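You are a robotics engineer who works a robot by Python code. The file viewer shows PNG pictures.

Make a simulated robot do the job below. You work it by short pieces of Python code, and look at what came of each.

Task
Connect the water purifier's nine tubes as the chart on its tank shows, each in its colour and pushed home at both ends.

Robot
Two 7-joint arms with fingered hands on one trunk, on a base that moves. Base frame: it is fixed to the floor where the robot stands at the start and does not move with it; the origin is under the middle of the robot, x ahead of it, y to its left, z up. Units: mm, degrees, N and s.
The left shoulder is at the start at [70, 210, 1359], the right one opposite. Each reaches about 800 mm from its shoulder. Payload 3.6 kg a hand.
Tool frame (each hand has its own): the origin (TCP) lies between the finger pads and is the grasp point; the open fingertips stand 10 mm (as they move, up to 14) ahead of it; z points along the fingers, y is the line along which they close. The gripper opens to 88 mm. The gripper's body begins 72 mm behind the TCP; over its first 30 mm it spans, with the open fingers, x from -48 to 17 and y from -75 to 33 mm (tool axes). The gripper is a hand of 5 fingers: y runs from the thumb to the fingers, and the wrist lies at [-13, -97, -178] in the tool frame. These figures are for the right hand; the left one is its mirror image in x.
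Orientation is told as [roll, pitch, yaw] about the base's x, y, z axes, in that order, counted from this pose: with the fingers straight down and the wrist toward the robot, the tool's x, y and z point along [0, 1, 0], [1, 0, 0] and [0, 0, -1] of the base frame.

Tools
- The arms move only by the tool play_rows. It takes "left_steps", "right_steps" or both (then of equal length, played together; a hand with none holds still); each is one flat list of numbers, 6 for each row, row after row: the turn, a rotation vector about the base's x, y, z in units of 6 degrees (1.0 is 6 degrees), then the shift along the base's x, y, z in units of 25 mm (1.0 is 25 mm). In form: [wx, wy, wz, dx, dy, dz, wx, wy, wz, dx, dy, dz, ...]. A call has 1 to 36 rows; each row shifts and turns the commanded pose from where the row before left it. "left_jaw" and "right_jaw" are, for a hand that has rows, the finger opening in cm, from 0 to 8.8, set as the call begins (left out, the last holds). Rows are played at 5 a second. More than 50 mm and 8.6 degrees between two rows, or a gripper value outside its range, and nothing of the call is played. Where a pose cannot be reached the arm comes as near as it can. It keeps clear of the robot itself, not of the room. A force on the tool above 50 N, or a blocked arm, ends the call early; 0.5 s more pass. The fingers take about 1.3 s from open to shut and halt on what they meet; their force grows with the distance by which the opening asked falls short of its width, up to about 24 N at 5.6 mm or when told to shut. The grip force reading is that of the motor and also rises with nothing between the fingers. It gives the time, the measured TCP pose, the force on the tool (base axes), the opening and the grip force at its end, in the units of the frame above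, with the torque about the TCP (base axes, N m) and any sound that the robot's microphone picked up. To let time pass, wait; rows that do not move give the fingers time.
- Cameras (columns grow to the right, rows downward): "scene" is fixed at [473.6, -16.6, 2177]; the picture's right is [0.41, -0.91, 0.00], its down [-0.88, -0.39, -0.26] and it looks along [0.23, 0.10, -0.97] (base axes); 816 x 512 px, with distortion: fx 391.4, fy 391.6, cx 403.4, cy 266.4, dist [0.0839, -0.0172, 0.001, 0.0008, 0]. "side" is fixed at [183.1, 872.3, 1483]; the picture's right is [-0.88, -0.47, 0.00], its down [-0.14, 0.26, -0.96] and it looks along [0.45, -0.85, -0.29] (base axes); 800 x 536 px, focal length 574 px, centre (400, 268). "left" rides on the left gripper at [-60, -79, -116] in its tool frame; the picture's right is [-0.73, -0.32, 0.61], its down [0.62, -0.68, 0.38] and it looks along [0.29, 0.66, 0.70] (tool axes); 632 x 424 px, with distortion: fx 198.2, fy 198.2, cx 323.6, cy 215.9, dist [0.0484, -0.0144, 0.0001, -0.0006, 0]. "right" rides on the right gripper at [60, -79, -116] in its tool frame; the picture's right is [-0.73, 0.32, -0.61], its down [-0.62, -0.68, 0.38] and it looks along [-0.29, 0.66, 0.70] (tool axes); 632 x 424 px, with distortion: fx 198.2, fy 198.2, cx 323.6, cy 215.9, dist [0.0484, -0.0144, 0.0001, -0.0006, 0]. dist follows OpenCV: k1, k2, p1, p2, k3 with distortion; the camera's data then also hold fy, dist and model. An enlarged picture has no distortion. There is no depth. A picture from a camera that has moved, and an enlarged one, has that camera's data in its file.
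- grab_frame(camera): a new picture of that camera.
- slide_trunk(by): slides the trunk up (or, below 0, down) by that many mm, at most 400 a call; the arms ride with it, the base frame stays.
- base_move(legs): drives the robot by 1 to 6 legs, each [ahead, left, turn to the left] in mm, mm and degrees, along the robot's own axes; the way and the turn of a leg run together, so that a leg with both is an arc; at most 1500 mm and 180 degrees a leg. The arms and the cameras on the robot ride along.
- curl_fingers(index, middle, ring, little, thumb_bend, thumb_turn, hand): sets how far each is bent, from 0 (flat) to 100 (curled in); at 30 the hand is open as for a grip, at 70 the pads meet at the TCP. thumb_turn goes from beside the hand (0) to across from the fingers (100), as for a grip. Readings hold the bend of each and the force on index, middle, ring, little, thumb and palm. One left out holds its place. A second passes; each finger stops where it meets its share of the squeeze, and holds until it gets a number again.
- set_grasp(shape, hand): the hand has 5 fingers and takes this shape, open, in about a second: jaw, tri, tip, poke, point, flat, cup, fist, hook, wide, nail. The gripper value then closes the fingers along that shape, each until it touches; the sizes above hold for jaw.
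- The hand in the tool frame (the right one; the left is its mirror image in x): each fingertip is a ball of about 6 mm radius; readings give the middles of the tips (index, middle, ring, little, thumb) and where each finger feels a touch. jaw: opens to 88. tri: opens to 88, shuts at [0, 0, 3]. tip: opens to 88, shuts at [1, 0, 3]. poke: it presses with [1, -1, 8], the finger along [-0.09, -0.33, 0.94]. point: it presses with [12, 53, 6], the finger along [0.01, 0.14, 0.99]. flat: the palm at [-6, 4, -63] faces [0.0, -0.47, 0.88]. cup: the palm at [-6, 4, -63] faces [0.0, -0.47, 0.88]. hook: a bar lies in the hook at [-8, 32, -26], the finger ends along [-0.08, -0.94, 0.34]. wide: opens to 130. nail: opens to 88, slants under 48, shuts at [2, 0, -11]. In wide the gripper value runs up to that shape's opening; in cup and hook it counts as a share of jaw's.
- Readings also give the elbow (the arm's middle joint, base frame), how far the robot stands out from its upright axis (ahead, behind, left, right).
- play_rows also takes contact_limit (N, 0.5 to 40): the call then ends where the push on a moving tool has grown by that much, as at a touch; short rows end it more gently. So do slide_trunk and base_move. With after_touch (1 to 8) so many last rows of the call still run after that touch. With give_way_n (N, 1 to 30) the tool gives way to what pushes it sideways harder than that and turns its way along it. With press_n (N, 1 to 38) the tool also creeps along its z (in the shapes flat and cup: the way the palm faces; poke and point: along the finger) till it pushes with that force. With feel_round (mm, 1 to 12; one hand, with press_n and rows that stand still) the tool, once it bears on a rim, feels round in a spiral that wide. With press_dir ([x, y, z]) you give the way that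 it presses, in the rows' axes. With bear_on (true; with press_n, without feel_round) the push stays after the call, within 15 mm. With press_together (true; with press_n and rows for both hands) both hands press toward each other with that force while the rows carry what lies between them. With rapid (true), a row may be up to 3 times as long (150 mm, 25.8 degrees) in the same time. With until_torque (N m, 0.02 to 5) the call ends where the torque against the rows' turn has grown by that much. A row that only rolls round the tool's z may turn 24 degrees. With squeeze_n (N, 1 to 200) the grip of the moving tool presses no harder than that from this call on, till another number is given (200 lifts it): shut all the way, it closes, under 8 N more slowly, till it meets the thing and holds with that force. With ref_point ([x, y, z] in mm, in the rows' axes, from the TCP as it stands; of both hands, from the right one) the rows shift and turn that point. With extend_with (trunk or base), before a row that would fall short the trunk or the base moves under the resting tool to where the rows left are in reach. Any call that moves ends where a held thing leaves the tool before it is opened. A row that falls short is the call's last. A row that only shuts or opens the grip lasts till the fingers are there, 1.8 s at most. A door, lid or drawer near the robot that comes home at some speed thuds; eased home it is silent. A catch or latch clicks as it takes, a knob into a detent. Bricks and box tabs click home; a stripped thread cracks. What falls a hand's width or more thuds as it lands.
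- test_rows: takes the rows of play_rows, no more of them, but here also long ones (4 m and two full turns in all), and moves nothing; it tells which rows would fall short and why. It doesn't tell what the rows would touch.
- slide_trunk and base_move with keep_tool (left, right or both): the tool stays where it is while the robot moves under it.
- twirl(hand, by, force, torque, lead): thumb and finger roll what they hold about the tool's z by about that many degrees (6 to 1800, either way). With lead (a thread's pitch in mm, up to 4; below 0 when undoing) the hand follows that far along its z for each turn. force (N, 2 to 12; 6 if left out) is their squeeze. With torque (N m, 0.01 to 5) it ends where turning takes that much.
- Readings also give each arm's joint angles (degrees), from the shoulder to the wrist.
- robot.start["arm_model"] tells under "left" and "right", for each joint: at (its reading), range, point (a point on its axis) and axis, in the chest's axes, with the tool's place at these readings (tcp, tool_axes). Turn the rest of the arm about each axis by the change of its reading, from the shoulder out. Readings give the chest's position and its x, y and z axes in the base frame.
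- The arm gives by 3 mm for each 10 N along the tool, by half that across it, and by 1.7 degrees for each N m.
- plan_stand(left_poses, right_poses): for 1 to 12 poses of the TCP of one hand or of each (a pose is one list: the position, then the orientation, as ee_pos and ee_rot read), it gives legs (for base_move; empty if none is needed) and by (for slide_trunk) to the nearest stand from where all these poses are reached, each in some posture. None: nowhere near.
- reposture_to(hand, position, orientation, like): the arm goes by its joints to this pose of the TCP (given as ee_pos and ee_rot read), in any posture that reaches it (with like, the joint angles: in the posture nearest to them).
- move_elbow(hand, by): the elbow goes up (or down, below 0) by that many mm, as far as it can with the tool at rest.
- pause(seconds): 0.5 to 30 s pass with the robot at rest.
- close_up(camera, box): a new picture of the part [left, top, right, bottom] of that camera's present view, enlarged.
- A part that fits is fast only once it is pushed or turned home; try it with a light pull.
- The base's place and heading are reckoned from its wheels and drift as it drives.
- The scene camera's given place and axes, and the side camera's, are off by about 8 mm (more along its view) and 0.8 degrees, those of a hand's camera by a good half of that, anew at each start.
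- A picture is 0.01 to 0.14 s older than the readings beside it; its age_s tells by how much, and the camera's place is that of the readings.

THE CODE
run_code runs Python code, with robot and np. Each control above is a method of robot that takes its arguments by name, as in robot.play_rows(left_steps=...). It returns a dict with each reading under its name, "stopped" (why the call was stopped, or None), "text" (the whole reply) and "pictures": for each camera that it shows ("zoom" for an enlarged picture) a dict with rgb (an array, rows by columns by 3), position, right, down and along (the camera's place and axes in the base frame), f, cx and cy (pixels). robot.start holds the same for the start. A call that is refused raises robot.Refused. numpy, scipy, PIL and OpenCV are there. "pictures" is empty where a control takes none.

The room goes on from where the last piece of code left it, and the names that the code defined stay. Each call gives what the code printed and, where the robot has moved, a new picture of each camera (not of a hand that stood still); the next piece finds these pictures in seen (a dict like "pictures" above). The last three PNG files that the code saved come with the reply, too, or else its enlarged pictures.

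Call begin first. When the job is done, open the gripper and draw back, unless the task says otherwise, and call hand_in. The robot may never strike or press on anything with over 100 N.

Request:
begin()

```text
The code runs in /workdir/runs/start0.
time: 0.0
left_ee_pos: [433.1, 298.0, 1233.7]
left_ee_rot: [0.0, 0.1, 0.1]
left_wrist_force: [-0.2, 0.0, 0.0]
left_moment: [-0.01, -0.05, 0.01]
left_opening: 87.8
left_grasp_force: 0.2
left_shape: jaw
left_bend: [30.0, 30.0, 30.0, 30.0, 30.0, 97.0]
left_finger forces: [0.0, 0.0, 0.0, 0.0, 0.1, 0.0]
left_fingertips: [[-5.9, 49.7, 2.3], [9.1, 49.9, 2.9], [22.8, 50.5, 0.4], [36.1, 47.6, -15.6], [0.3, -50.2, 1.1]]
left_joint angles: [-13.5, 105.9, 18.4, 133.9, 73.2, -59.5, 58.0]
left_elbow: [118.2, 504.7, 1443.1]
right_ee_pos: [398.6, -98.0, 983.1]
right_ee_rot: [-0.2, 0.1, 0.0]
right_wrist_force: [-0.8, 0.8, -0.3]
right_moment: [-0.01, 0.03, 0.01]
right_opening: 87.8
right_grasp_force: 0.1
right_shape: jaw
right_bend: [30.0, 30.0, 30.0, 30.0, 30.0, 97.0]
right_finger forces: [0.0, 0.0, 0.0, 0.0, 0.1, 0.0]
right_fingertips: [[5.5, 49.4, 2.8], [-9.4, 50.0, 3.0], [-23.6, 50.3, 0.5], [-36.5, 48.2, -16.0], [-0.3, -50.1, 0.5]]
right_joint angles: [-11.7, -5.0, -17.8, 127.1, -16.7, -80.7, 11.1]
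right_elbow: [37.9, -176.1, 1055.9]
trunk travel left (down, up): [-895.0, 45.0]
robot x, y, heading: [-2.5, -0.9, -0.2]
stands out: [498.0, 267.0, 579.0, 267.0]
chest position: [1.2, 1.3, 1360.7]
chest axes: [[1.0, 0.0, -0.0014], [0.0, 1.0, -0.0013], [0.0014, 0.0013, 1.0]]
at 0 s; pictures: scene, right, left, side
```

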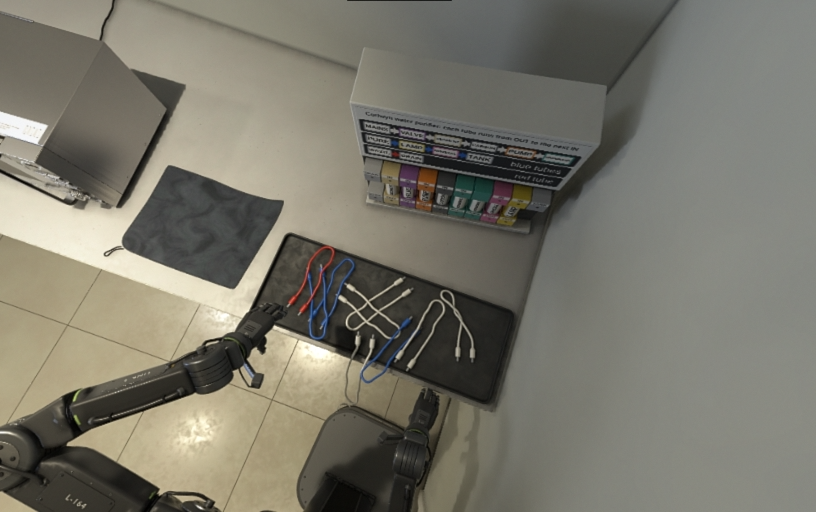

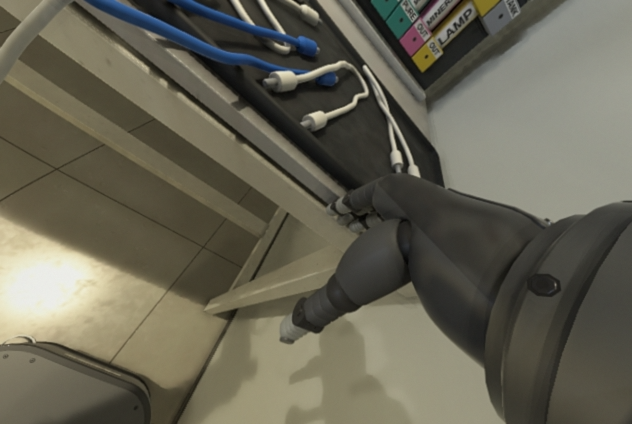

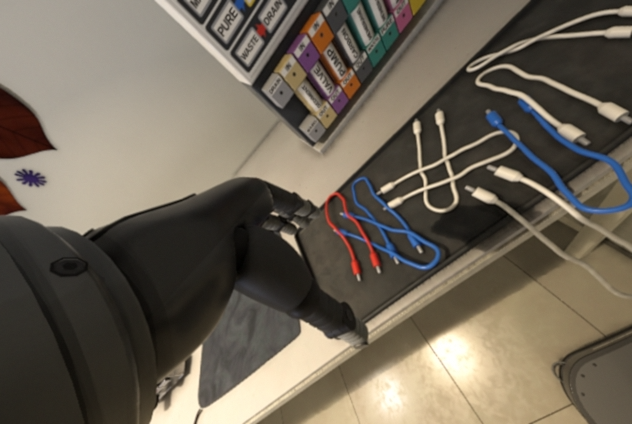

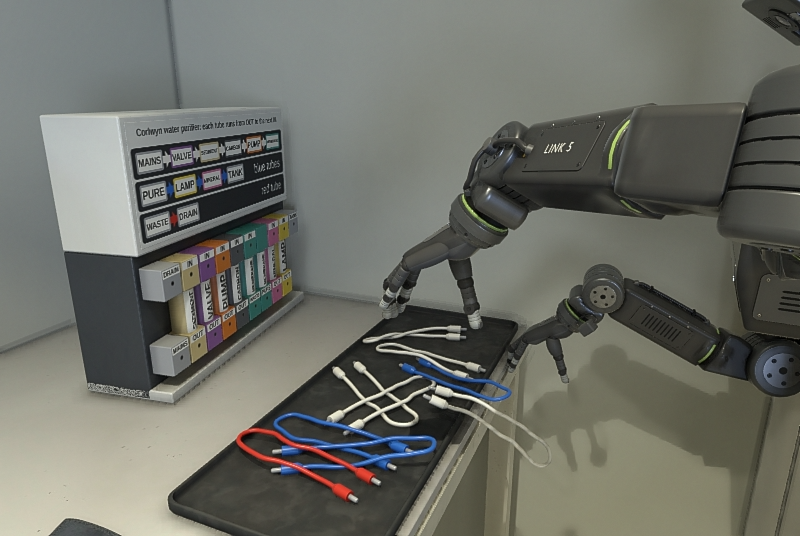

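```python
import cv2, json, time
from PIL import Image
print(robot.start.keys())
print(robot.start['arm_model'])
for k,v in robot.start['pictures'].items(): print(k,{a:b for a,b in v.items() if a!='rgb'})
r=robot.close_up(camera='side',box=[110,100,320,250])
r=robot.close_up(camera='side',box=[120,200,320,410])
r=robot.close_up(camera='scene',box=[345,95,585,245])
```

```text
dict_keys(['stopped', 'text', 'time', 'left_ee_pos', 'left_ee_rot', 'left_wrist_force', 'left_moment', 'left_opening', 'left_grasp_force', 'left_shape', 'left_bend', 'left_finger forces', 'left_fingertips', 'left_joint angles', 'left_elbow', 'right_ee_pos', 'right_ee_rot', 'right_wrist_force', 'right_moment', 'right_opening', 'right_grasp_force', 'right_shape', 'right_bend', 'right_finger forces', 'right_fingertips', 'right_joint angles', 'right_elbow', 'trunk travel left (down, up)', 'robot x, y, heading', 'stands out', 'chest position', 'chest axes', 'pictures', 'arm_model'])
{'left': {'at': [-13.48, 105.87, 18.43, 133.92, 73.21, -59.48, 57.96], 'range': [[-66.0, 170.0], [-23.0, 147.0], [-147.0, 147.0], [2.0, 144.0], [-164.0, 164.0], [-81.0, 81.0], [-172.0, 172.0]], 'point': [[68.2, 140.6, 0.4], [68.2, 208.5, 0.5], [74.0, 297.0, 25.1], [116.5, 501.0, 84.7], [200.5, 451.4, 79.7], [333.5, 307.0, 53.8], [366.7, 307.1, 9.9]], 'axis': [[0.0, -1.0, -0.0013], [0.9728, 0.0003, -0.2318], [-0.0634, -0.9615, -0.2673], [0.0961, 0.2607, -0.9606], [-0.6716, 0.7293, 0.1308], [-0.6756, -0.5303, -0.5122], [-0.6031, -0.002, 0.7977]], 'slides': [False, False, False, False, False, False, False], 'tcp': [430.7, 294.8, -123.9], 'tool_axes': [[-0.001, 1.0, 0.0018], [1.0, 0.001, 0.0016], [0.0016, 0.0018, -1.0]]}, 'right': {'at': [-11.73, -5.02, -17.78, 127.08, -16.74, -80.72, 11.11], 'range': [[-66.0, 170.0], [-23.0, 147.0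], [-147.0, 147.0], [2.0, 144.0], [-164.0, 164.0], [-81.0, 81.0], [-172.0, 172.0]], 'point': [[68.2, -144.1, 0.0], [68.2, -212.1, 0.0], [49.6, -203.9, -89.8], [33.7, -176.0, -304.1], [126.6, -150.9, -287.2], [298.8, -113.4, -196.9], [332.0, -113.4, -240.8]], 'axis': [[0.0, -1.0, -0.0013], [-0.9794, -0.0003, 0.202], [-0.2012, 0.0887, -0.9755], [0.2823, -0.9484, -0.1445], [0.8696, 0.1894, 0.4559], [0.1537, -0.9814, 0.1146], [0.6032, 0.0013, -0.7976]], 'slides': [False, False, False, False, False, False, False], 'tcp': [396.0, -100.5, -374.6], 'tool_axes': [[0.0, 1.0, 0.0016], [1.0, 0.0, 0.0017], [0.0017, 0.0016, -1.0]]}}
scene {'position': array([ 473.6,  -16.6, 2177. ]), 'right': array([ 0.4078, -0.9131,  0.    ]), 'down': array([-0.8828, -0.3942, -0.2556]), 'along': array([ 0.2334,  0.1042, -0.9668]), 'f': 391.4, 'cx': 403.4, 'cy': 266.4, 'fy': 391.6, 'dist': array([ 0.0839, -0.0172,  0.001 ,  0.0008,  0.    ]), 'model': 'radial', 'age_s': 0.093}
right {'position': array([ 318.9,  -38. , 1098.9]), 'right': array([ 0.3246, -0.7254,  0.607 ]), 'down': array([-0.6815, -0.6244, -0.3818]), 'along': array([ 0.656 , -0.2897, -0.697 ]), 'f': 198.2, 'cx': 323.6, 'cy': 215.9, 'fy': 198.2, 'dist': array([ 0.0484, -0.0144,  0.0001, -0.0006,  0.    ]), 'model': 'radial', 'age_s': 0.041}
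left {'position': array([ 355. ,  239.4, 1348.9]), 'right': array([-0.3239, -0.7271, -0.6052]), 'down': array([-0.6819,  0.6229, -0.3835]), 'along': array([ 0.6558,  0.2886, -0.6976]), 'f': 198.2, 'cx': 323.6, 'cy': 215.9, 'fy': 198.2, 'dist': array([ 0.0484, -0.0144,  0.0001, -0.0006,  0.    ]), 'model': 'radial', 'age_s': 0.022}
side {'position': array([ 183.1,  872.3, 1483. ]), 'right': array([-0.8847, -0.4662,  0.    ]), 'down': array([-0.1351,  0.2563, -0.9571]), 'along': array([ 0.4462, -0.8467, -0.2898]), 'f': 573.9, 'cx': 400.0, 'cy': 268.0, 'age_s': 0.07}
at 0 s; pictures: 002_zoom.png, 003_zoom.png, 004_zoom.png
```

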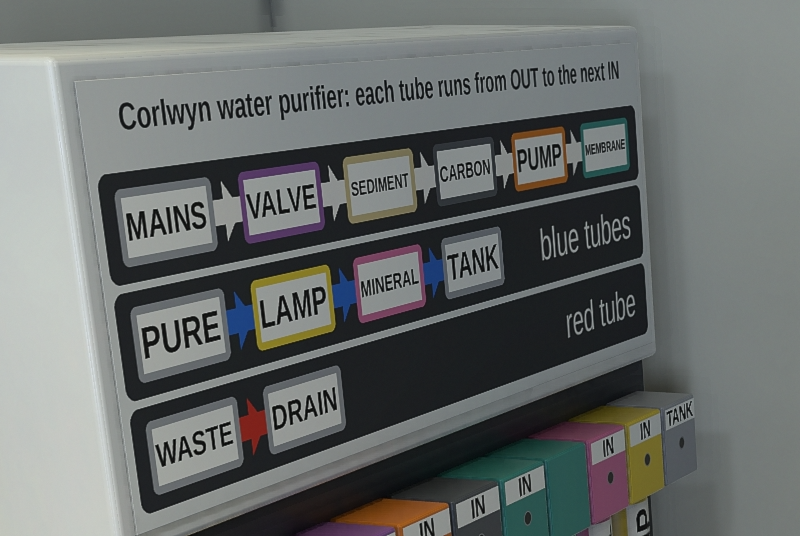

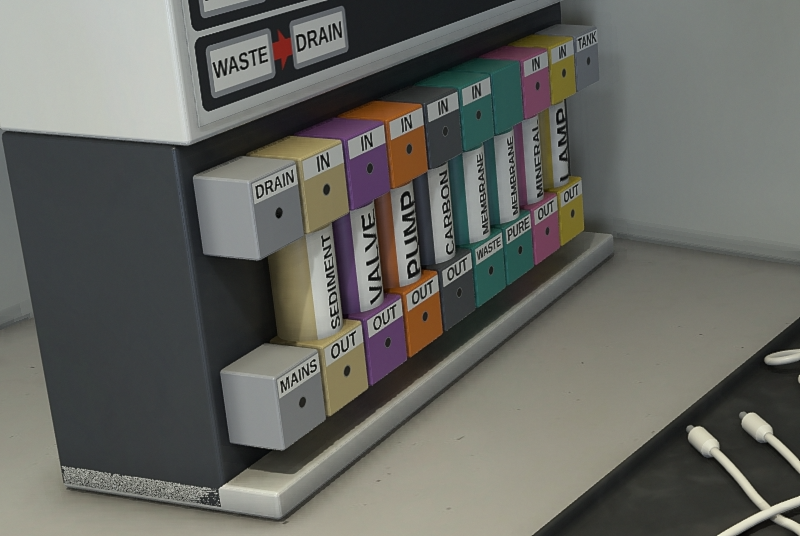

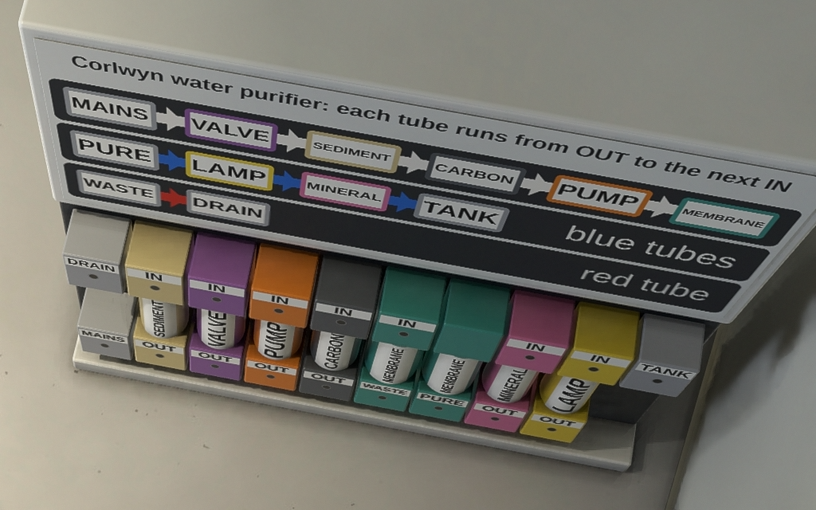

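```python
r=robot.close_up(camera='scene',box=[270,230,430,330])
r=robot.close_up(camera='scene',box=[330,270,520,410])
r=robot.close_up(camera='side',box=[220,310,560,536])
```

```text
at 0 s; pictures: 005_zoom.png, 006_zoom.png, 007_zoom.png
```

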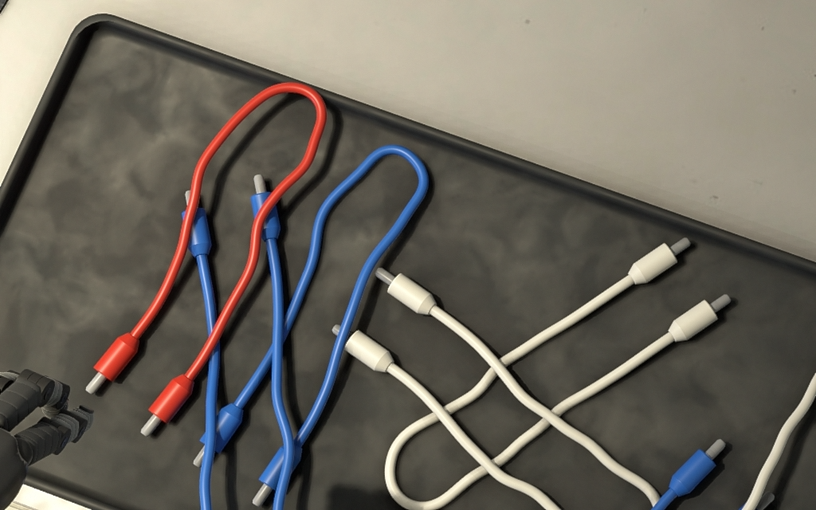

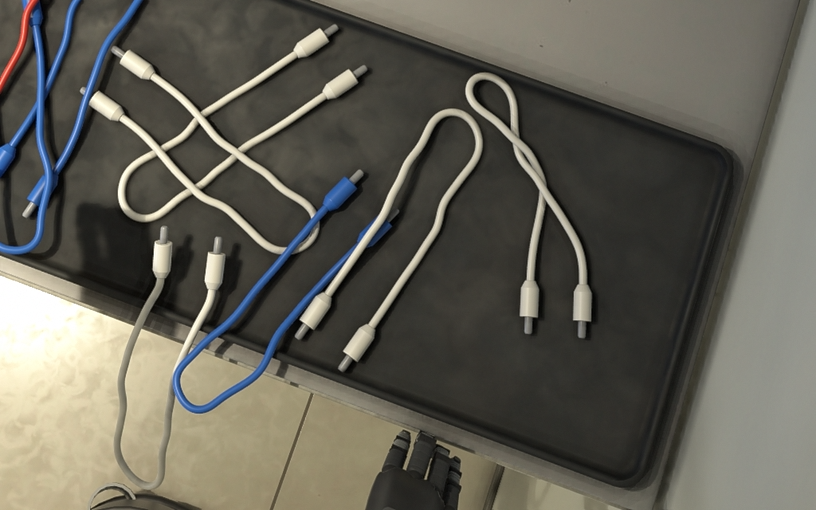

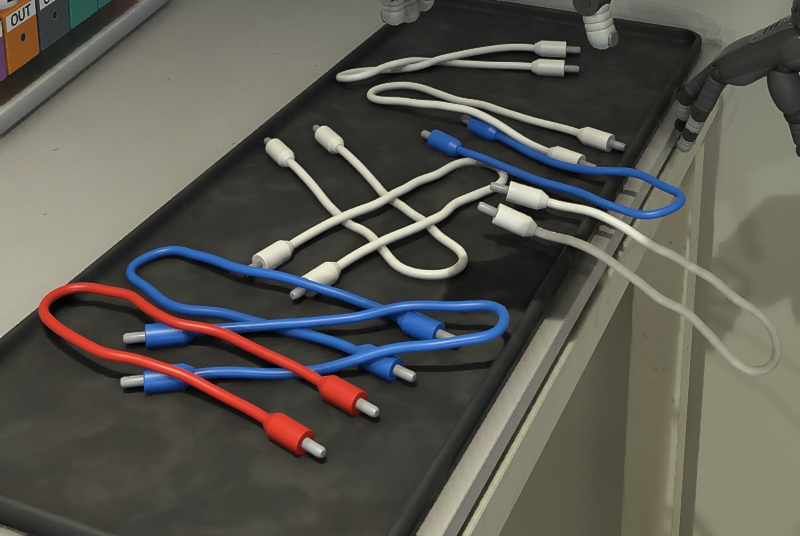

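```python
np.set_printoptions(precision=2,suppress=True,linewidth=160)
from scipy.spatial.transform import Rotation as Rot
from scipy.optimize import least_squares
def camK(c):
    return np.array([[c['f'],0,c['cx']],[0,c.get('fy',c['f']),c['cy']],[0,0,1.]])
def camR(c):
    return np.array([c['right'],c['down'],c['along']],float)
def ray(c,uv):
    d=c.get('dist',None)
    p=np.array(uv,float).reshape(1,1,2)
    if d is not None:
        n=cv2.undistortPointsIter(p,camK(c),np.array(d,float),None,None,(cv2.TERM_CRITERIA_COUNT|cv2.TERM_CRITERIA_EPS,50,1e-9)).ravel()
    else:
        n=np.array([(uv[0]-c['cx'])/c['f'],(uv[1]-c['cy'])/c.get('fy',c['f'])])
    v=camR(c).T@np.array([n[0],n[1],1.]); return np.array(c['position'],float),v/np.linalg.norm(v)
def proj(c,P):
    P=np.array(P,float); one=P.ndim==1
    Q=(P.reshape(-1,3)-np.array(c['position']))@camR(c).T
    d=c.get('dist',None)
    uv,_=cv2.projectPoints(Q,np.zeros(3),np.zeros(3),camK(c),np.array(d,float) if d is not None else None)
    uv=uv.reshape(-1,2); return uv[0] if one else uv
def tri(obs):
    A=np.zeros((3,3));b=np.zeros(3);rs=[]
    for c,uv in obs:
        o,v=ray(c,uv);M=np.eye(3)-np.outer(v,v);A+=M;b+=M@o;rs.append((o,M))
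    P=np.linalg.solve(A,b); return P,[round(float(np.linalg.norm(M@(P-o))),1) for o,M in rs]
def onz(c,uv,z):
    o,v=ray(c,uv); return o+v*(z-o[2])/v[2]
def zoom(cam,box):
    return robot.close_up(camera=cam,box=[int(round(b)) for b in box])['pictures']['zoom']
zs=zoom('side',[120,200,320,410]); zc=zoom('scene',[345,95,585,245])
print({a:b for a,b in zs.items() if a!='rgb'},zs['rgb'].shape)
print({a:b for a,b in zc.items() if a!='rgb'},zc['rgb'].shape)
T={0:((279,213),(89,280)),1:((326,189),(153,291)),2:((370,168),(216,301)),3:((409,149),(278,311)),4:((445,131),(342,323)),5:((478,115),(406,336)),7:((538,86),(534,360)),8:((564,73),(595,371)),9:((588,61),(657,381))}
B={0:((302,402),(104,348)),1:((347,370),(161,357)),2:((388,343),(216,368)),3:((425,317),(270,377)),4:((459,293),(326,388)),5:((492,271),(382,399)),6:((520,250),(439,409)),7:((547,231),(495,419)),8:((573,213),(552,429))}
for n,D in (('T',T),('B',B)):
    for k,(a,b) in D.items(): print(n,k,*tri([(zs,a),(zc,b)]))
```

```text
{'position': array([ 183.1,  872.3, 1483. ]), 'right': array([-0.88, -0.47,  0.  ]), 'down': array([-0.14,  0.26, -0.96]), 'along': array([ 0.45, -0.85, -0.29]), 'f': 1464.8, 'cx': 859.4, 'cy': 173.6, 'age_s': 0.07} (536, 800, 3)
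{'position': array([ 473.6,  -16.6, 2177. ]), 'right': array([ 0.41, -0.91,  0.  ]), 'down': array([-0.88, -0.39, -0.26]), 'along': array([ 0.23,  0.1 , -0.97]), 'f': 1349.6, 'cx': 200.9, 'cy': 582.3, 'age_s': 0.093} (510, 816, 3)
T 0 [ 904.36  274.43 1194.67] [1.9, 1.9]
T 1 [ 917.18  224.07 1194.24] [2.4, 2.4]
T 2 [ 929.44  174.23 1193.93] [2.0, 2.0]
T 3 [ 941.41  125.43 1193.77] [1.6, 1.6]
T 4 [ 953.26   75.24 1193.46] [2.2, 2.2]
T 5 [ 964.74   25.11 1192.71] [3.0, 3.0]
T 7 [ 987.27  -74.75 1192.44] [3.3, 3.3]
T 8 [ 997.51 -121.97 1193.16] [3.1, 3.1]
T 9 [1008.64 -169.49 1193.69] [2.7, 2.7]
B 0 [ 906.57  272.17 1064.28] [2.1, 2.1]
B 1 [ 919.36  221.9  1064.04] [1.9, 1.9]
B 2 [ 930.25  173.   1063.01] [2.1, 2.1]
B 3 [ 941.25  125.21 1063.62] [1.6, 1.6]
B 4 [ 952.42   75.96 1063.41] [2.1, 2.1]
B 5 [ 962.85   26.52 1063.4 ] [1.9, 1.9]
B 6 [ 975.03  -22.81 1063.52] [2.4, 2.4]
B 7 [ 986.18  -71.43 1063.78] [2.3, 2.3]
B 8 [ 997.25 -120.76 1064.24] [1.9, 1.9]
at 0 s; pictures: 008_zoom.png, 009_zoom.png
```

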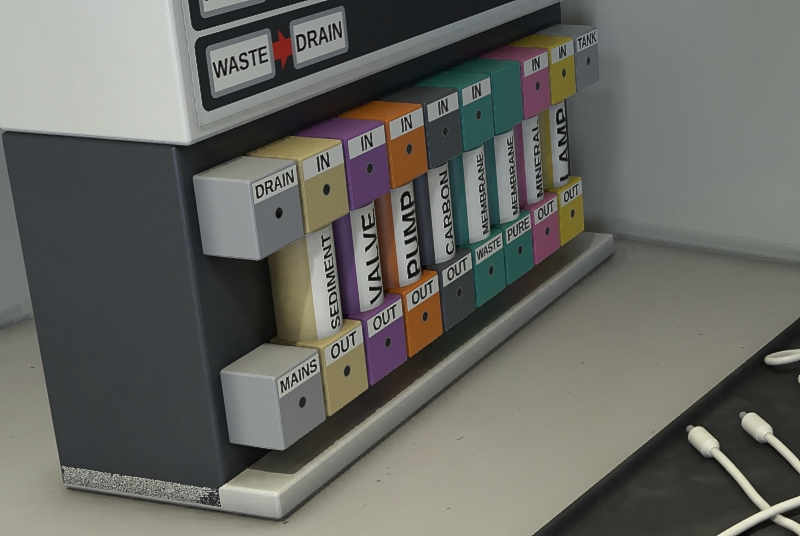

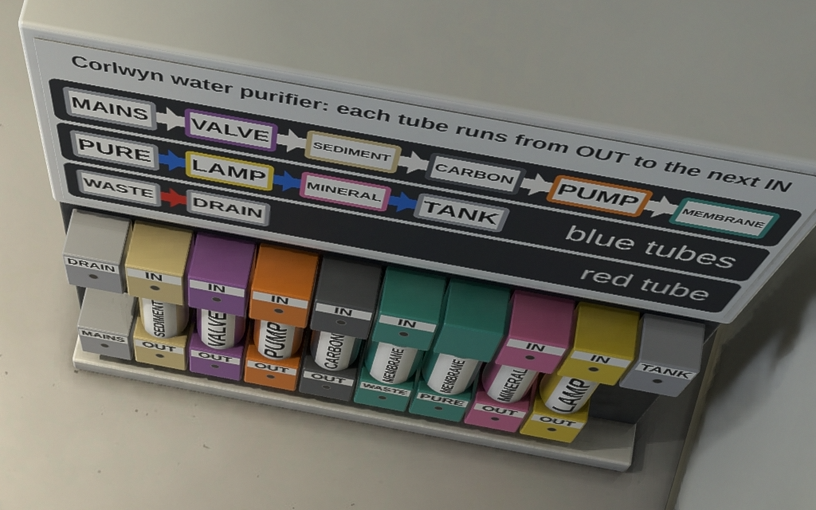

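```python
z1=zoom('scene',[270,230,430,330]); z2=zoom('scene',[330,270,520,410]); z3=zoom('side',[220,310,560,536])
pl={'red a tip':((z1,(91,390)),(z3,(322,453))),
'red a back':((z1,(134,336)),(z3,(267,420))),
'red b tip':((z1,(145,433)),(z3,(375,412))),
'red b back':((z1,(190,377)),(z3,(322,383))),
'blue1 a tip':((z1,(190,191)),(z3,(122,382))),
'blue1 b tip':((z1,(259,176)),(z3,(124,338))),
'blue2 a tip':((z1,(197,463)),(z3,(413,377))),
'blue2 b tip':((z1,(257,503)),(z3,(451,337))),
'w1 a tip':((z1,(689,242)),(z3,(267,140))),
'w1 b tip':((z1,(729,298)),(z3,(316,127))),
'w2 a tip':((z1,(333,329)),(z3,(293,295))),
'w3 a tip':((z2,(164,227)),(z3,(479,206))),
'w3 a back':((z2,(161,279)),(z3,(536,231))),
'w3 b tip':((z2,(218,237)),(z3,(492,186))),
'w3 b back':((z2,(214,290)),(z3,(547,202))),
'w3 loop':((z2,(140,485)),(z3,(770,365))),
'blue3 a tip':((z2,(361,172)),(z3,(422,133))),
'w4 b tip':((z2,(342,370)),(z3,(624,147))),
'w5 a tip':((z2,(528,334)),(z3,(579,69))),
'w5 b tip':((z2,(582,338)),(z3,(580,50))),
'w5 b back':((z2,(583,285)),(z3,(534,48))),
}
for k,v in pl.items(): print(k,*tri(v))
sc=robot.start['pictures']['scene']; sd=robot.start['pictures']['side']
print('tray FL',tri([(sc,(289,235)),(sd,(170,502))]))
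print('tray NR',tri([(sc,(493,402)),(sd,(517,324))]))
print('base corner',tri([(zc,(74,370)),(zs,(283,520))]))
print('base corner',tri([(zc,(629,470)),(zs,(613,254))]))
print('tank corner',tri([(zc,(54,198)),(zs,(188,143))]))
for p in [(289,235),(515,311),(493,403),(253,304),(0,237),(450,398),(557,212)]: print(p,onz(sc,p,1000))
```

```text
red a tip [ 503.    375.07 1007.07] [1.6, 1.6]
red a back [ 542.15  367.19 1007.72] [2.0, 2.0]
red b tip [ 494.03  334.18 1007.62] [2.1, 2.1]
red b back [ 533.72  325.56 1006.87] [1.7, 1.7]
blue1 a tip [ 633.69  377.88 1007.37] [1.0, 1.0]
blue1 b tip [ 659.5   344.46 1007.1 ] [1.5, 1.5]
blue2 a tip [ 490.52  298.02 1007.75] [1.7, 1.7]
blue2 b tip [ 485.78  255.82 1009.38] [3.5, 3.5]
w1 a tip [ 729.15   90.51 1006.53] [2.4, 2.4]
w1 b tip [ 707.3    54.64 1007.07] [2.2, 2.2]
w2 a tip [ 594.16  261.4  1008.21] [2.2, 2.2]
w3 a tip [ 520.99  146.92 1032.36] [2.5, 2.5]
w3 a back [ 484.58  133.77 1016.78] [3.0, 3.0]
w3 b tip [ 531.2   105.5  1024.66] [2.0, 2.0]
w3 b back [ 494.05   92.12 1015.21] [3.1, 3.1]
w3 loop [332.08  88.39 935.54] [5.4, 5.4]
blue3 a tip [ 627.66   24.29 1006.89] [3.3, 3.3]
w4 b tip [ 479.54  -24.93 1008.08] [3.1, 3.1]
w5 a tip [ 564.39 -147.51 1007.41] [3.2, 3.2]
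w5 b tip [ 579.02 -187.44 1007.35] [3.3, 3.3]
w5 b back [ 617.57 -173.11 1006.97] [3.4, 3.4]
tray FL (array([ 704.95,  481.28, 1004.81]), [2.1, 2.1])
tray NR (array([ 500.64, -280.03, 1001.34]), [0.0, 0.0])
base corner (array([899.56, 304.96, 997.15]), [0.9, 0.9])
base corner (array([1021.61, -206.87,  993.04]), [1.9, 1.9])
tank corner (array([ 932.27,  312.39, 1246.29]), [0.2, 0.2])
(289, 235) [ 704.13  481.81 1000.  ]
(515, 311) [ 768.02 -251.17 1000.  ]
(493, 403) [ 498.17 -281.23 1000.  ]
(253, 304) [ 467.53  474.7  1000.  ]
(0, 237) [ 350.32 1247.76 1000.  ]
(450, 398) [ 460.23 -166.81 1000.  ]
(557, 212) [1120.71 -262.93 1000.  ]
at 0 s; pictures: 010_zoom.png, 011_zoom.png, 012_zoom.png
```

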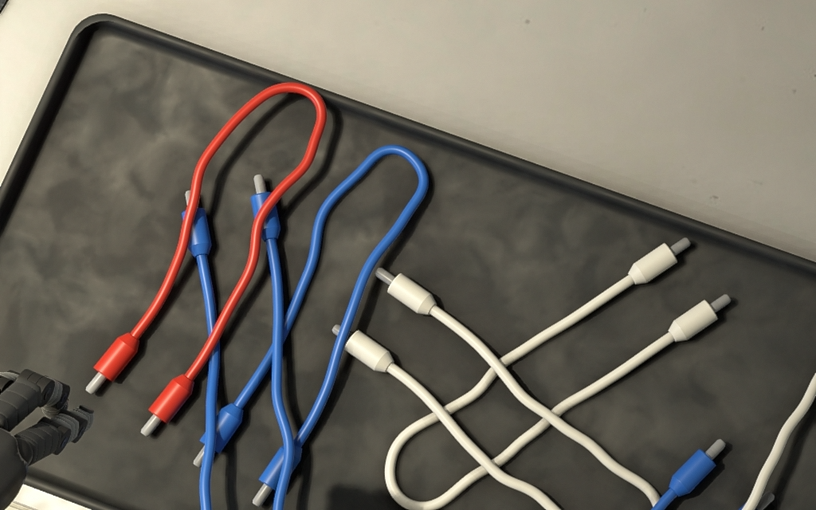

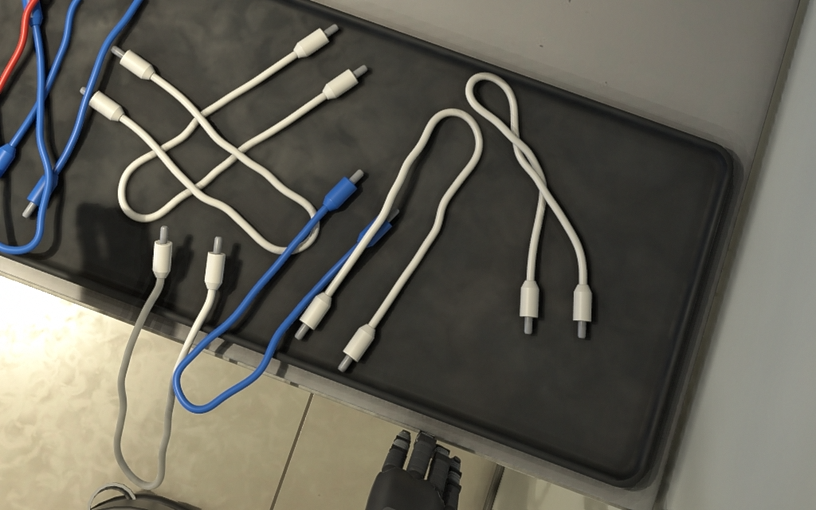

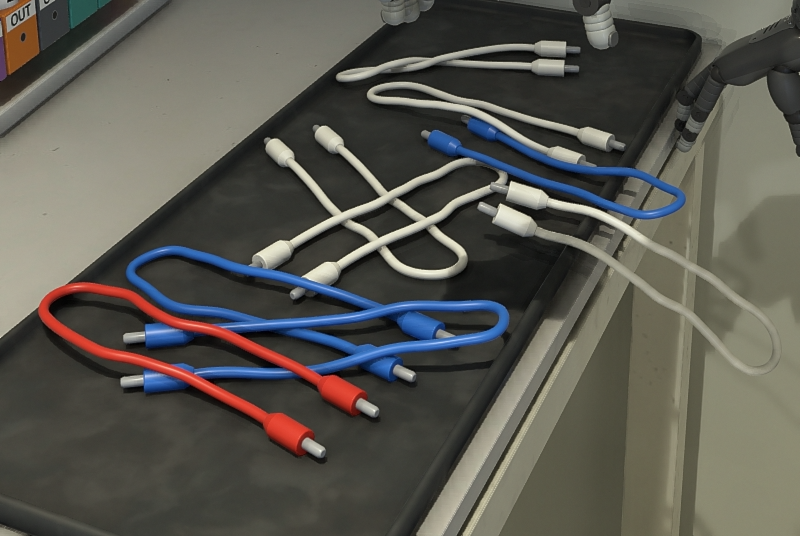

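```python
w0=zoom('side',[410,365,560,480])
r=robot.set_grasp(shape='tip',hand='left'); print(r['text'])
w1=zoom('side',[410,365,560,480])
h=zoom('side',[350,130,590,340])
Image.fromarray(np.hstack([w0['rgb'],w1['rgb']])).save('a.png')
Image.fromarray(h['rgb']).save('b.png')
```

```text
time: 0.9
left_ee_pos: [432.9, 297.6, 1233.9]
left_ee_rot: [-0.1, 0.1, 0.1]
left_wrist_force: [0.3, 0.1, -0.4]
left_moment: [-0.03, 0.03, -0.03]
left_opening: 88.3
left_grasp_force: 0.0
left_shape: tip
left_bend: [31.0, 90.0, 92.0, 92.0, 30.0, 97.0]
left_finger forces: [0.0, 0.0, 0.0, 0.0, 0.0, 0.0]
left_fingertips: [[-0.7, 48.8, 2.1], [7.2, -2.9, -34.4], [20.8, -6.4, -41.2], [31.0, -7.3, -47.1], [0.3, -50.2, 1.1]]
left_joint angles: [-13.5, 106.0, 18.5, 133.9, 73.3, -59.4, 58.0]
left_elbow: [119.1, 502.7, 1440.8]
right_ee_pos: [398.2, -98.0, 983.2]
right_ee_rot: [-0.2, 0.1, 0.0]
right_wrist_force: [-0.5, -0.5, -0.1]
right_moment: [0.0, 0.0, -0.01]
right_opening: 87.8
right_grasp_force: 0.1
right_shape: jaw
right_bend: [30.0, 30.0, 30.0, 30.0, 30.0, 97.0]
right_finger forces: [0.0, 0.1, 0.1, 0.1, 0.0, 0.0]
right_fingertips: [[5.5, 49.4, 2.8], [-9.4, 50.0, 3.0], [-23.6, 50.3, 0.5], [-36.5, 48.2, -16.0], [-0.3, -50.1, 0.5]]
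right_joint angles: [-11.7, -5.0, -17.8, 127.1, -16.8, -80.8, 11.1]
right_elbow: [37.9, -176.1, 1055.9]
trunk travel left (down, up): [-895.0, 45.0]
robot x, y, heading: [-2.5, -0.9, -0.2]
stands out: [491.0, 267.0, 579.0, 267.0]
chest position: [1.2, 1.3, 1360.7]
chest axes: [[1.0, 0.0, -0.0013], [0.0, 1.0, -0.0013], [0.0013, 0.0013, 1.0]]
at 1 s; pictures: scene, side, a.png, b.png
```

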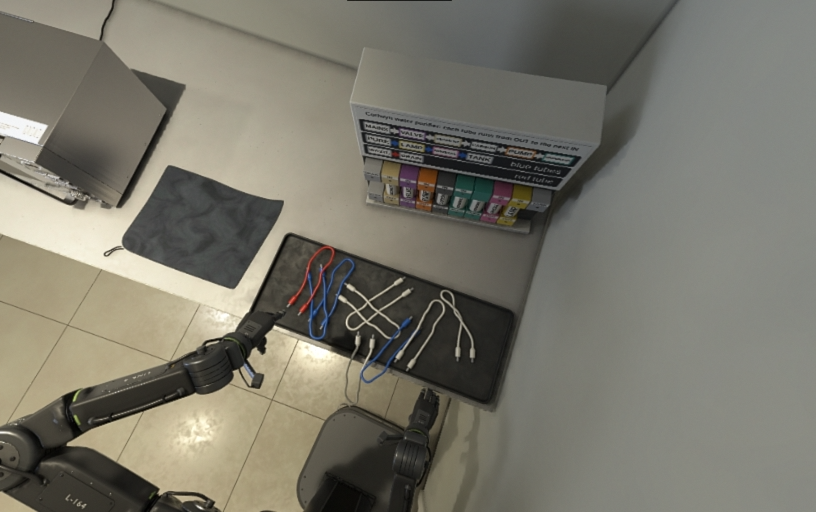

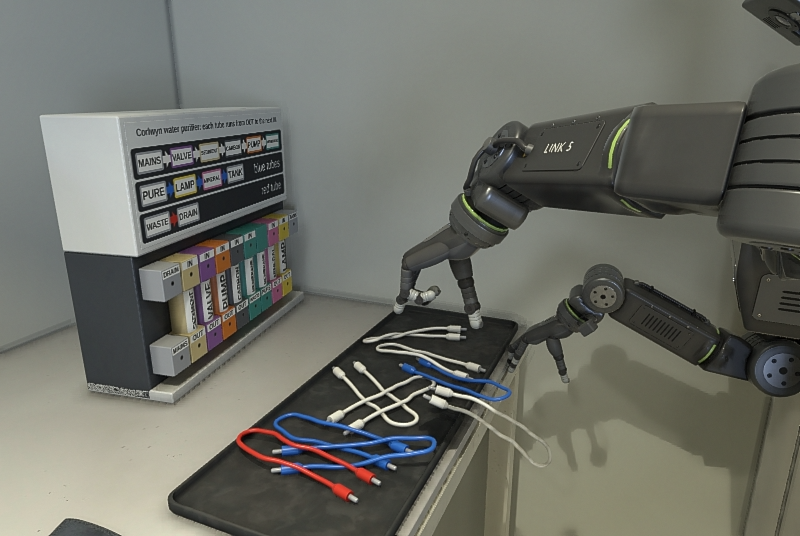

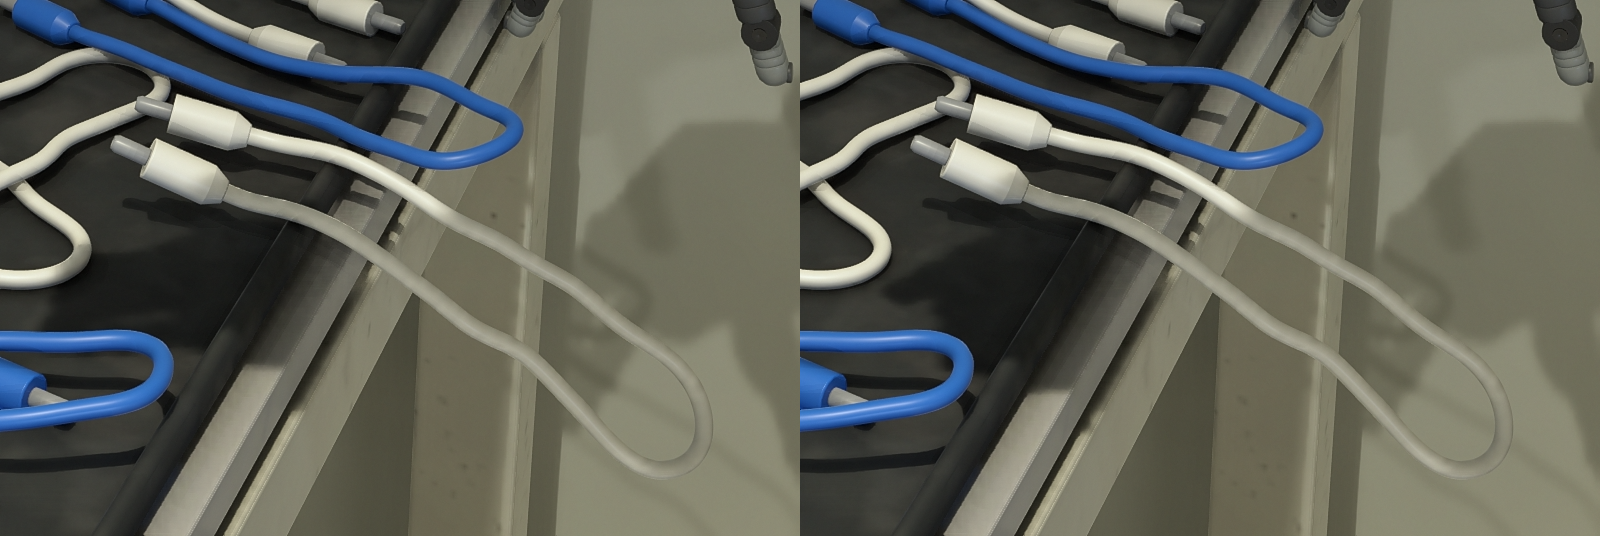

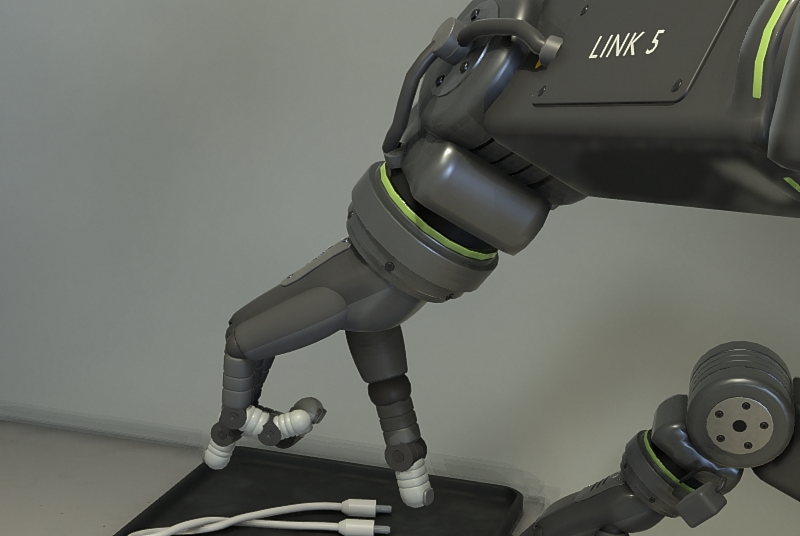

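```python
lib = r'''
import numpy as np, cv2, time
from PIL import Image
from scipy.spatial.transform import Rotation as Rot
from scipy.optimize import least_squares
R0=np.array([[0,1,0],[1,0,0],[0,0,-1.]]).T
def rpy2R(rpy): return Rot.from_euler('xyz',rpy,degrees=True).as_matrix()@R0
def R2rpy(R): return Rot.from_matrix(R@R0.T).as_euler('xyz',degrees=True)
def unit(v): v=np.array(v,float); return v/np.linalg.norm(v)
def rv(v): return Rot.from_rotvec(v).as_matrix()
def Rz(d): return rv([0,0,np.radians(d)])
def ang(Ra,Rb): return np.degrees(np.linalg.norm(Rot.from_matrix(Ra@Rb.T).as_rotvec()))
def rod(a,t):
    K=np.array([[0,-a[2],a[1]],[a[2],0,-a[0]],[-a[1],a[0],0]]); return np.eye(3)+np.sin(t)*K+(1-np.cos(t))*K@K
'''
exec(lib)
AM=robot.start['arm_model']
for h in AM:
    AM[h]['P']=np.array(AM[h]['point']); AM[h]['A']=np.array([unit(a) for a in AM[h]['axis']]); AM[h]['Rt']=Rot.from_matrix(np.array(AM[h]['tool_axes']).T).as_matrix(); AM[h]['rg']=np.array(AM[h]['range'])
def fk(h,q,full=False):
    m=AM[h];R=np.eye(3);t=np.zeros(3);pts=[];axs=[]
    for i in range(7):
        pts.append(R@m['P'][i]+t);axs.append(R@m['A'][i])
        Ri=rod(m['A'][i],np.radians(q[i]-m['at'][i]));ti=m['P'][i]-Ri@m['P'][i]
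        t=R@ti+t;R=R@Ri
    p=R@np.array(m['tcp'])+t;Rt=R@m['Rt']
    return (p,Rt,np.array(pts),np.array(axs)) if full else (p,Rt)
def ik(h,p,R,q0,it=60,margin=3):
    q=np.array(q0,float);rg=AM[h]['rg']
    for k in range(it):
        pp,RR,pts,axs=fk(h,q,True)
        e=np.r_[(p-pp)/300,Rot.from_matrix(R@RR.T).as_rotvec()]
        if np.linalg.norm(e)<5e-4: break
        J=np.vstack([np.cross(axs,pp-pts).T/300,axs.T])
        free=np.ones(7)
        for _ in range(3):
            Jf=J*free; dq=np.degrees(Jf.T@np.linalg.solve(Jf@Jf.T+0.003*np.eye(6),e))
            hit=((q<=rg[:,0]+margin+1e-6)&(dq<0))|((q>=rg[:,1]-margin-1e-6)&(dq>0))
            if not hit.any(): break
            free[hit]=0
        dq*=min(1,20/max(1e-9,np.abs(dq).max()))
        q=np.clip(q+dq,rg[:,0]+margin,rg[:,1]-margin)
    return q,np.linalg.norm(e)
S=r
print(fk('left',S['left_joint angles'])[0]+S['chest position'],S['left_ee_pos'])
a=zoom('scene',[280,370,520,512]); b=zoom('side',[400,280,800,536]); c=zoom('right',[0,0,400,424])
# wall/table corner lines
for p in [(557,212),(545,245),(530,290),(515,345),(497,405)]: print('right edge',p,onz(sc,p,993))
for p in [(0,237),(100,262),(200,300),(440,396)]: print('front edge',p,onz(sc,p,993))
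```

```text
[ 432.09  295.73 1237.31] [432.9, 297.6, 1233.9]
right edge (557, 212) [1124.55 -264.39  993.  ]
right edge (545, 245) [1004.24 -266.39  993.  ]
right edge (530, 290) [ 849.08 -271.99  993.  ]
right edge (515, 345) [ 675.12 -286.07  993.  ]
right edge (497, 405) [ 498.07 -294.78  993.  ]
front edge (0, 237) [ 349.59 1255.28  993.  ]
front edge (100, 262) [399.06 953.25 993.  ]
front edge (200, 300) [415.68 625.99 993.  ]
front edge (440, 396) [ 453.34 -139.81  993.  ]
at 1 s; pictures: 018_zoom.png, 019_zoom.png, 020_zoom.png
```

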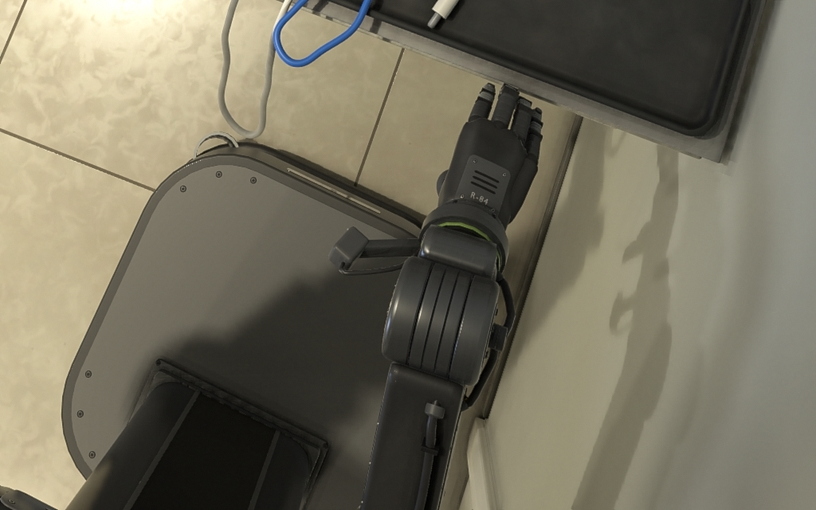

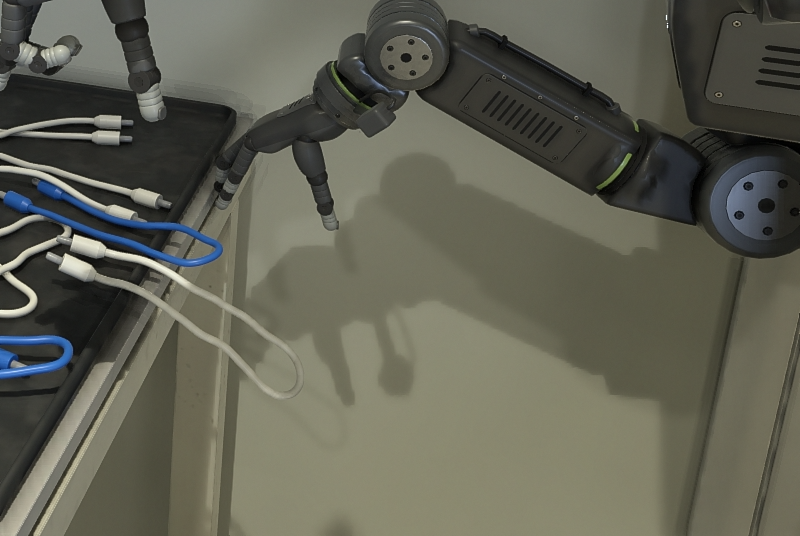

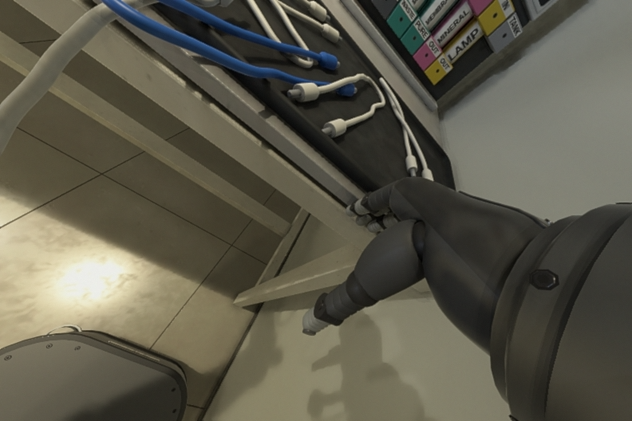

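```python
def upd(r):
    global S
    S=r
    if r.get('stopped'): print('STOPPED:',r['stopped'])
    for ln in r['text'].split('\n'):
        k=ln.split(':')[0]
        if not (k.startswith('left_') or k.startswith('right_') or k in ('time','trunk travel left (down, up)','robot x, y, heading','stands out','chest position','chest axes')): print('  >>',ln)
    return r
def pose(h): return np.array(S[h+'_ee_pos'],float),rpy2R(S[h+'_ee_rot'])
def st(h):
    print(h,'t',S['time'],'p',S[h+'_ee_pos'],'rot',S[h+'_ee_rot'],'F',S[h+'_wrist_force'],'M',S[h+'_moment'],'open',S[h+'_opening'],'grip',S[h+'_grasp_force'],'\n   q',S[h+'_joint angles'],'elbow',S[h+'_elbow'])
def mkrows(p0,R0_,p1,R1,mm=25,deg=6,n=None):
    w=Rot.from_matrix(R1@R0_.T).as_rotvec(degrees=True); d=np.array(p1)-p0
    if n is None: n=int(max(1,np.ceil(np.linalg.norm(d)/mm-1e-6),np.ceil(np.linalg.norm(w)/deg-1e-6)))
    return [list(w/n/6)+list(d/n/25)]*n
def play(h,rows,jaw=None,**kw):
    for i in range(0,len(rows),36):
        a={h+'_steps':[float(x) for row in rows[i:i+36] for x in row]}
        if jaw is not None: a[h+'_jaw']=float(jaw)
        r=upd(robot.play_rows(**a,**kw))
        if r.get('stopped'): break
    return r
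def move(h,p=None,R=None,jaw=None,mm=25,deg=6,hold=0,**kw):
    p0,R0_=pose(h)
    p=p0 if p is None else np.array(p,float); R=R0_ if R is None else R
    r=play(h,mkrows(p0,R0_,p,R,mm,deg)+[[0]*6]*hold,jaw,**kw)
    p1,R1=pose(h); e=np.linalg.norm(p1-p); ea=ang(R1,R)
    if e>3 or ea>1.5: print('  off target by %.1f mm %.1f deg'%(e,ea),p1-p)
    return r
def rel(h,d,**kw): return play(h,mkrows(np.zeros(3),np.eye(3),np.array(d,float),np.eye(3),kw.pop('mm',25)),**kw)
def jaw(h,cm,n=1,**kw): return play(h,[[0]*6]*n,cm,**kw)
def test(h,p,R):
    p0,R0_=pose(h); rows=mkrows(p0,R0_,np.array(p,float),R,45,8)[:36]
    return robot.test_rows(**{h+'_steps':[float(x) for row in rows for x in row]})['text']
def save(name,*ims):
    ims=[i['rgb'] if isinstance(i,dict) else i for i in ims]
    H=max(i.shape[0] for i in ims)
    Image.fromarray(np.hstack([np.pad(i,((0,H-i.shape[0]),(0,0),(0,0))) for i in ims])).save(name)
rel('right',[-20,0,0]); st('right')
print(test('right',[400,-90,1200],rpy2R([0,0,0])))
rel('right',[0,0,100]); st('right')
```

```text
>> right joints allow a turn about the tool's z of: [10.0, -270.0]
right t 2.4 p [377.8, -96.8, 984.9] rot [-0.2, 0.1, 0.0] F [-0.1, -0.3, 0.1] M [0.04, 0.05, -0.03] open 87.8 grip 0.0 
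   q [-15.3, -3.5, -19.6, 130.5, -17.8, -80.8, 12.5] elbow [16.8, -182.4, 1057.6]
right hand would fall short: row 1, 2, 3, 4, 5 (row 1: the arm would meet the robot's body; short by 35.0 mm and 0.0 degrees; another posture of the arm reaches the last pose; with extend_with the robot looks for a place from which the rows are in reach)
right fingertips at the last pose, as now bent (base frame): [[449.0, -87.0, 1197.0], [450.0, -101.0, 1196.0], [450.0, -115.0, 1199.0], [448.0, -128.0, 1215.0], [350.0, -92.0, 1198.0]]
  >> right hand out of reach, approached as far as the arm can: row 1 (row 1: the arm would meet the robot's body; short by 17.0 mm and 0.0 degrees)
  >> right joints allow a turn about the tool's z of: [0.0, -10.0]
right t 3.1 p [376.7, -99.1, 992.8] rot [-0.2, 0.1, 0.0] F [-0.6, -0.6, 0.8] M [0.02, 0.02, -0.03] open 87.8 grip 0.0 
   q [-16.4, -8.1, -17.6, 131.7, -19.0, -80.9, 7.6] elbow [10.6, -157.5, 1062.2]
at 3 s; pictures: scene, right, side
```

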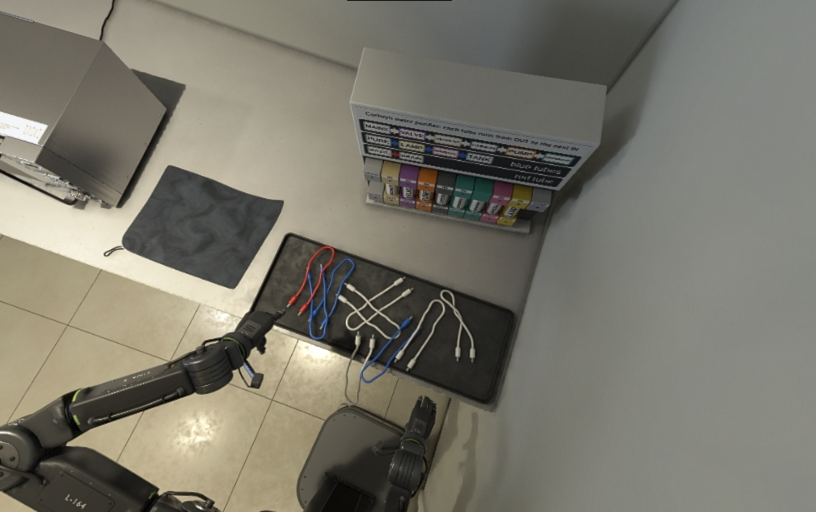

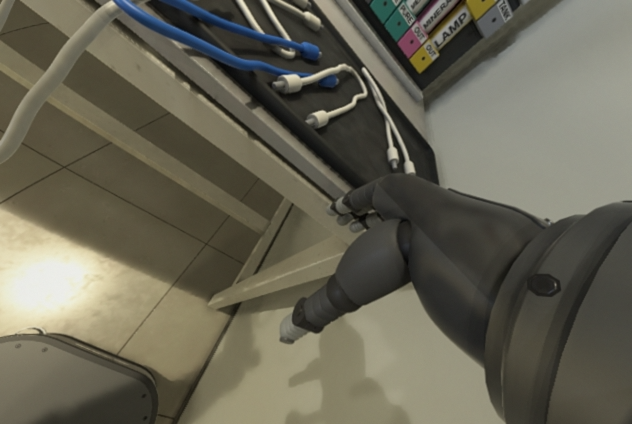

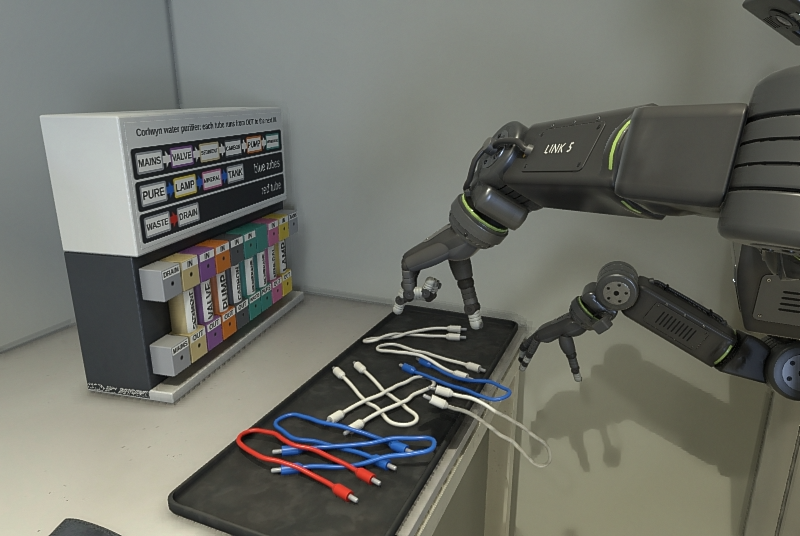

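```python
t=test('right',[385,-99,1080],rpy2R([0,-30,0])); print(t)
if 'short' not in t:
    move('right',[385,-99,1080],rpy2R([0,-30,0]));st('right')
    t=test('right',[480,-90,1200],rpy2R([0,-50,0])); print(t)
    if 'short' not in t: move('right',[480,-90,1200],rpy2R([0,-50,0]));st('right')
print(S['left_fingertips'],S['left_bend'],S['stands out'])
```

```text
every row is in reach
right fingertips at the last pose, as now bent (base frame): [[430.0, -94.0, 1102.0], [431.0, -108.0, 1102.0], [429.0, -122.0, 1104.0], [420.0, -135.0, 1117.0], [343.0, -99.0, 1053.0]]
STOPPED: stopped in row 6 (right hand): the arm was blocked (forearm on something outside); the commanded pose is now the measured one
  >> right joints allow a turn about the tool's z of: [20.0, -10.0]
  >> the right forearm leant on something, up to 23 N
  >> stops so far: 1
  >> stopped in row 6 (right hand): the arm was blocked (forearm on something outside); the commanded pose is now the measured one
  off target by 6.1 mm 2.1 deg [ 1.5  0.9 -5.8]
right t 5.1 p [386.5, -98.1, 1074.2] rot [-0.2, -27.9, 0.2] F [-1.1, 0.2, 0.7] M [0.02, 0.0, 0.0] open 87.6 grip 0.0 
   q [-19.3, 11.5, -31.3, 142.7, -33.9, -63.7, 31.3] elbow [-4.5, -257.9, 1065.7]
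every row is in reach
right fingertips at the last pose, as now bent (base frame): [[514.0, -86.0, 1237.0], [515.0, -100.0, 1237.0], [513.0, -114.0, 1239.0], [499.0, -127.0, 1247.0], [449.0, -90.0, 1161.0]]
STOPPED: stopped in row 3 (right hand): the arm was blocked (forearm on something outside); the commanded pose is now the measured one
  >> right joints allow a turn about the tool's z of: [30.0, -10.0]
  >> the right forearm leant on something, up to 51 N
  >> hardest press of base, trunk or arm so far: 46 N
  >> stops so far: 2
  >> stopped in row 3 (right hand): the arm was blocked (forearm on something outside); the commanded pose is now the measured one
  off target by 143.1 mm 20.8 deg [ -82.3   -1.5 -117.1]
right t 5.9 p [397.7, -91.5, 1082.9] rot [0.4, -29.2, -0.3] F [0.8, -1.0, 0.0] M [0.03, 0.02, 0.01] open 87.6 grip 0.0 
   q [-17.6, 12.7, -31.4, 143.2, -33.4, -64.1, 32.9] elbow [3.2, -264.6, 1063.2]
[[-0.7, 48.8, 2.1], [7.5, -3.1, -39.3], [21.4, -6.0, -46.4], [31.1, -6.8, -52.5], [0.3, -50.2, 1.1]] [30.0, 93.0, 95.0, 96.0, 30.0, 97.0] [494.0, 267.0, 588.0, 326.0]
at 6 s; hardest press of base, trunk or arm so far: 46 N; pictures: scene, right, left, side
```

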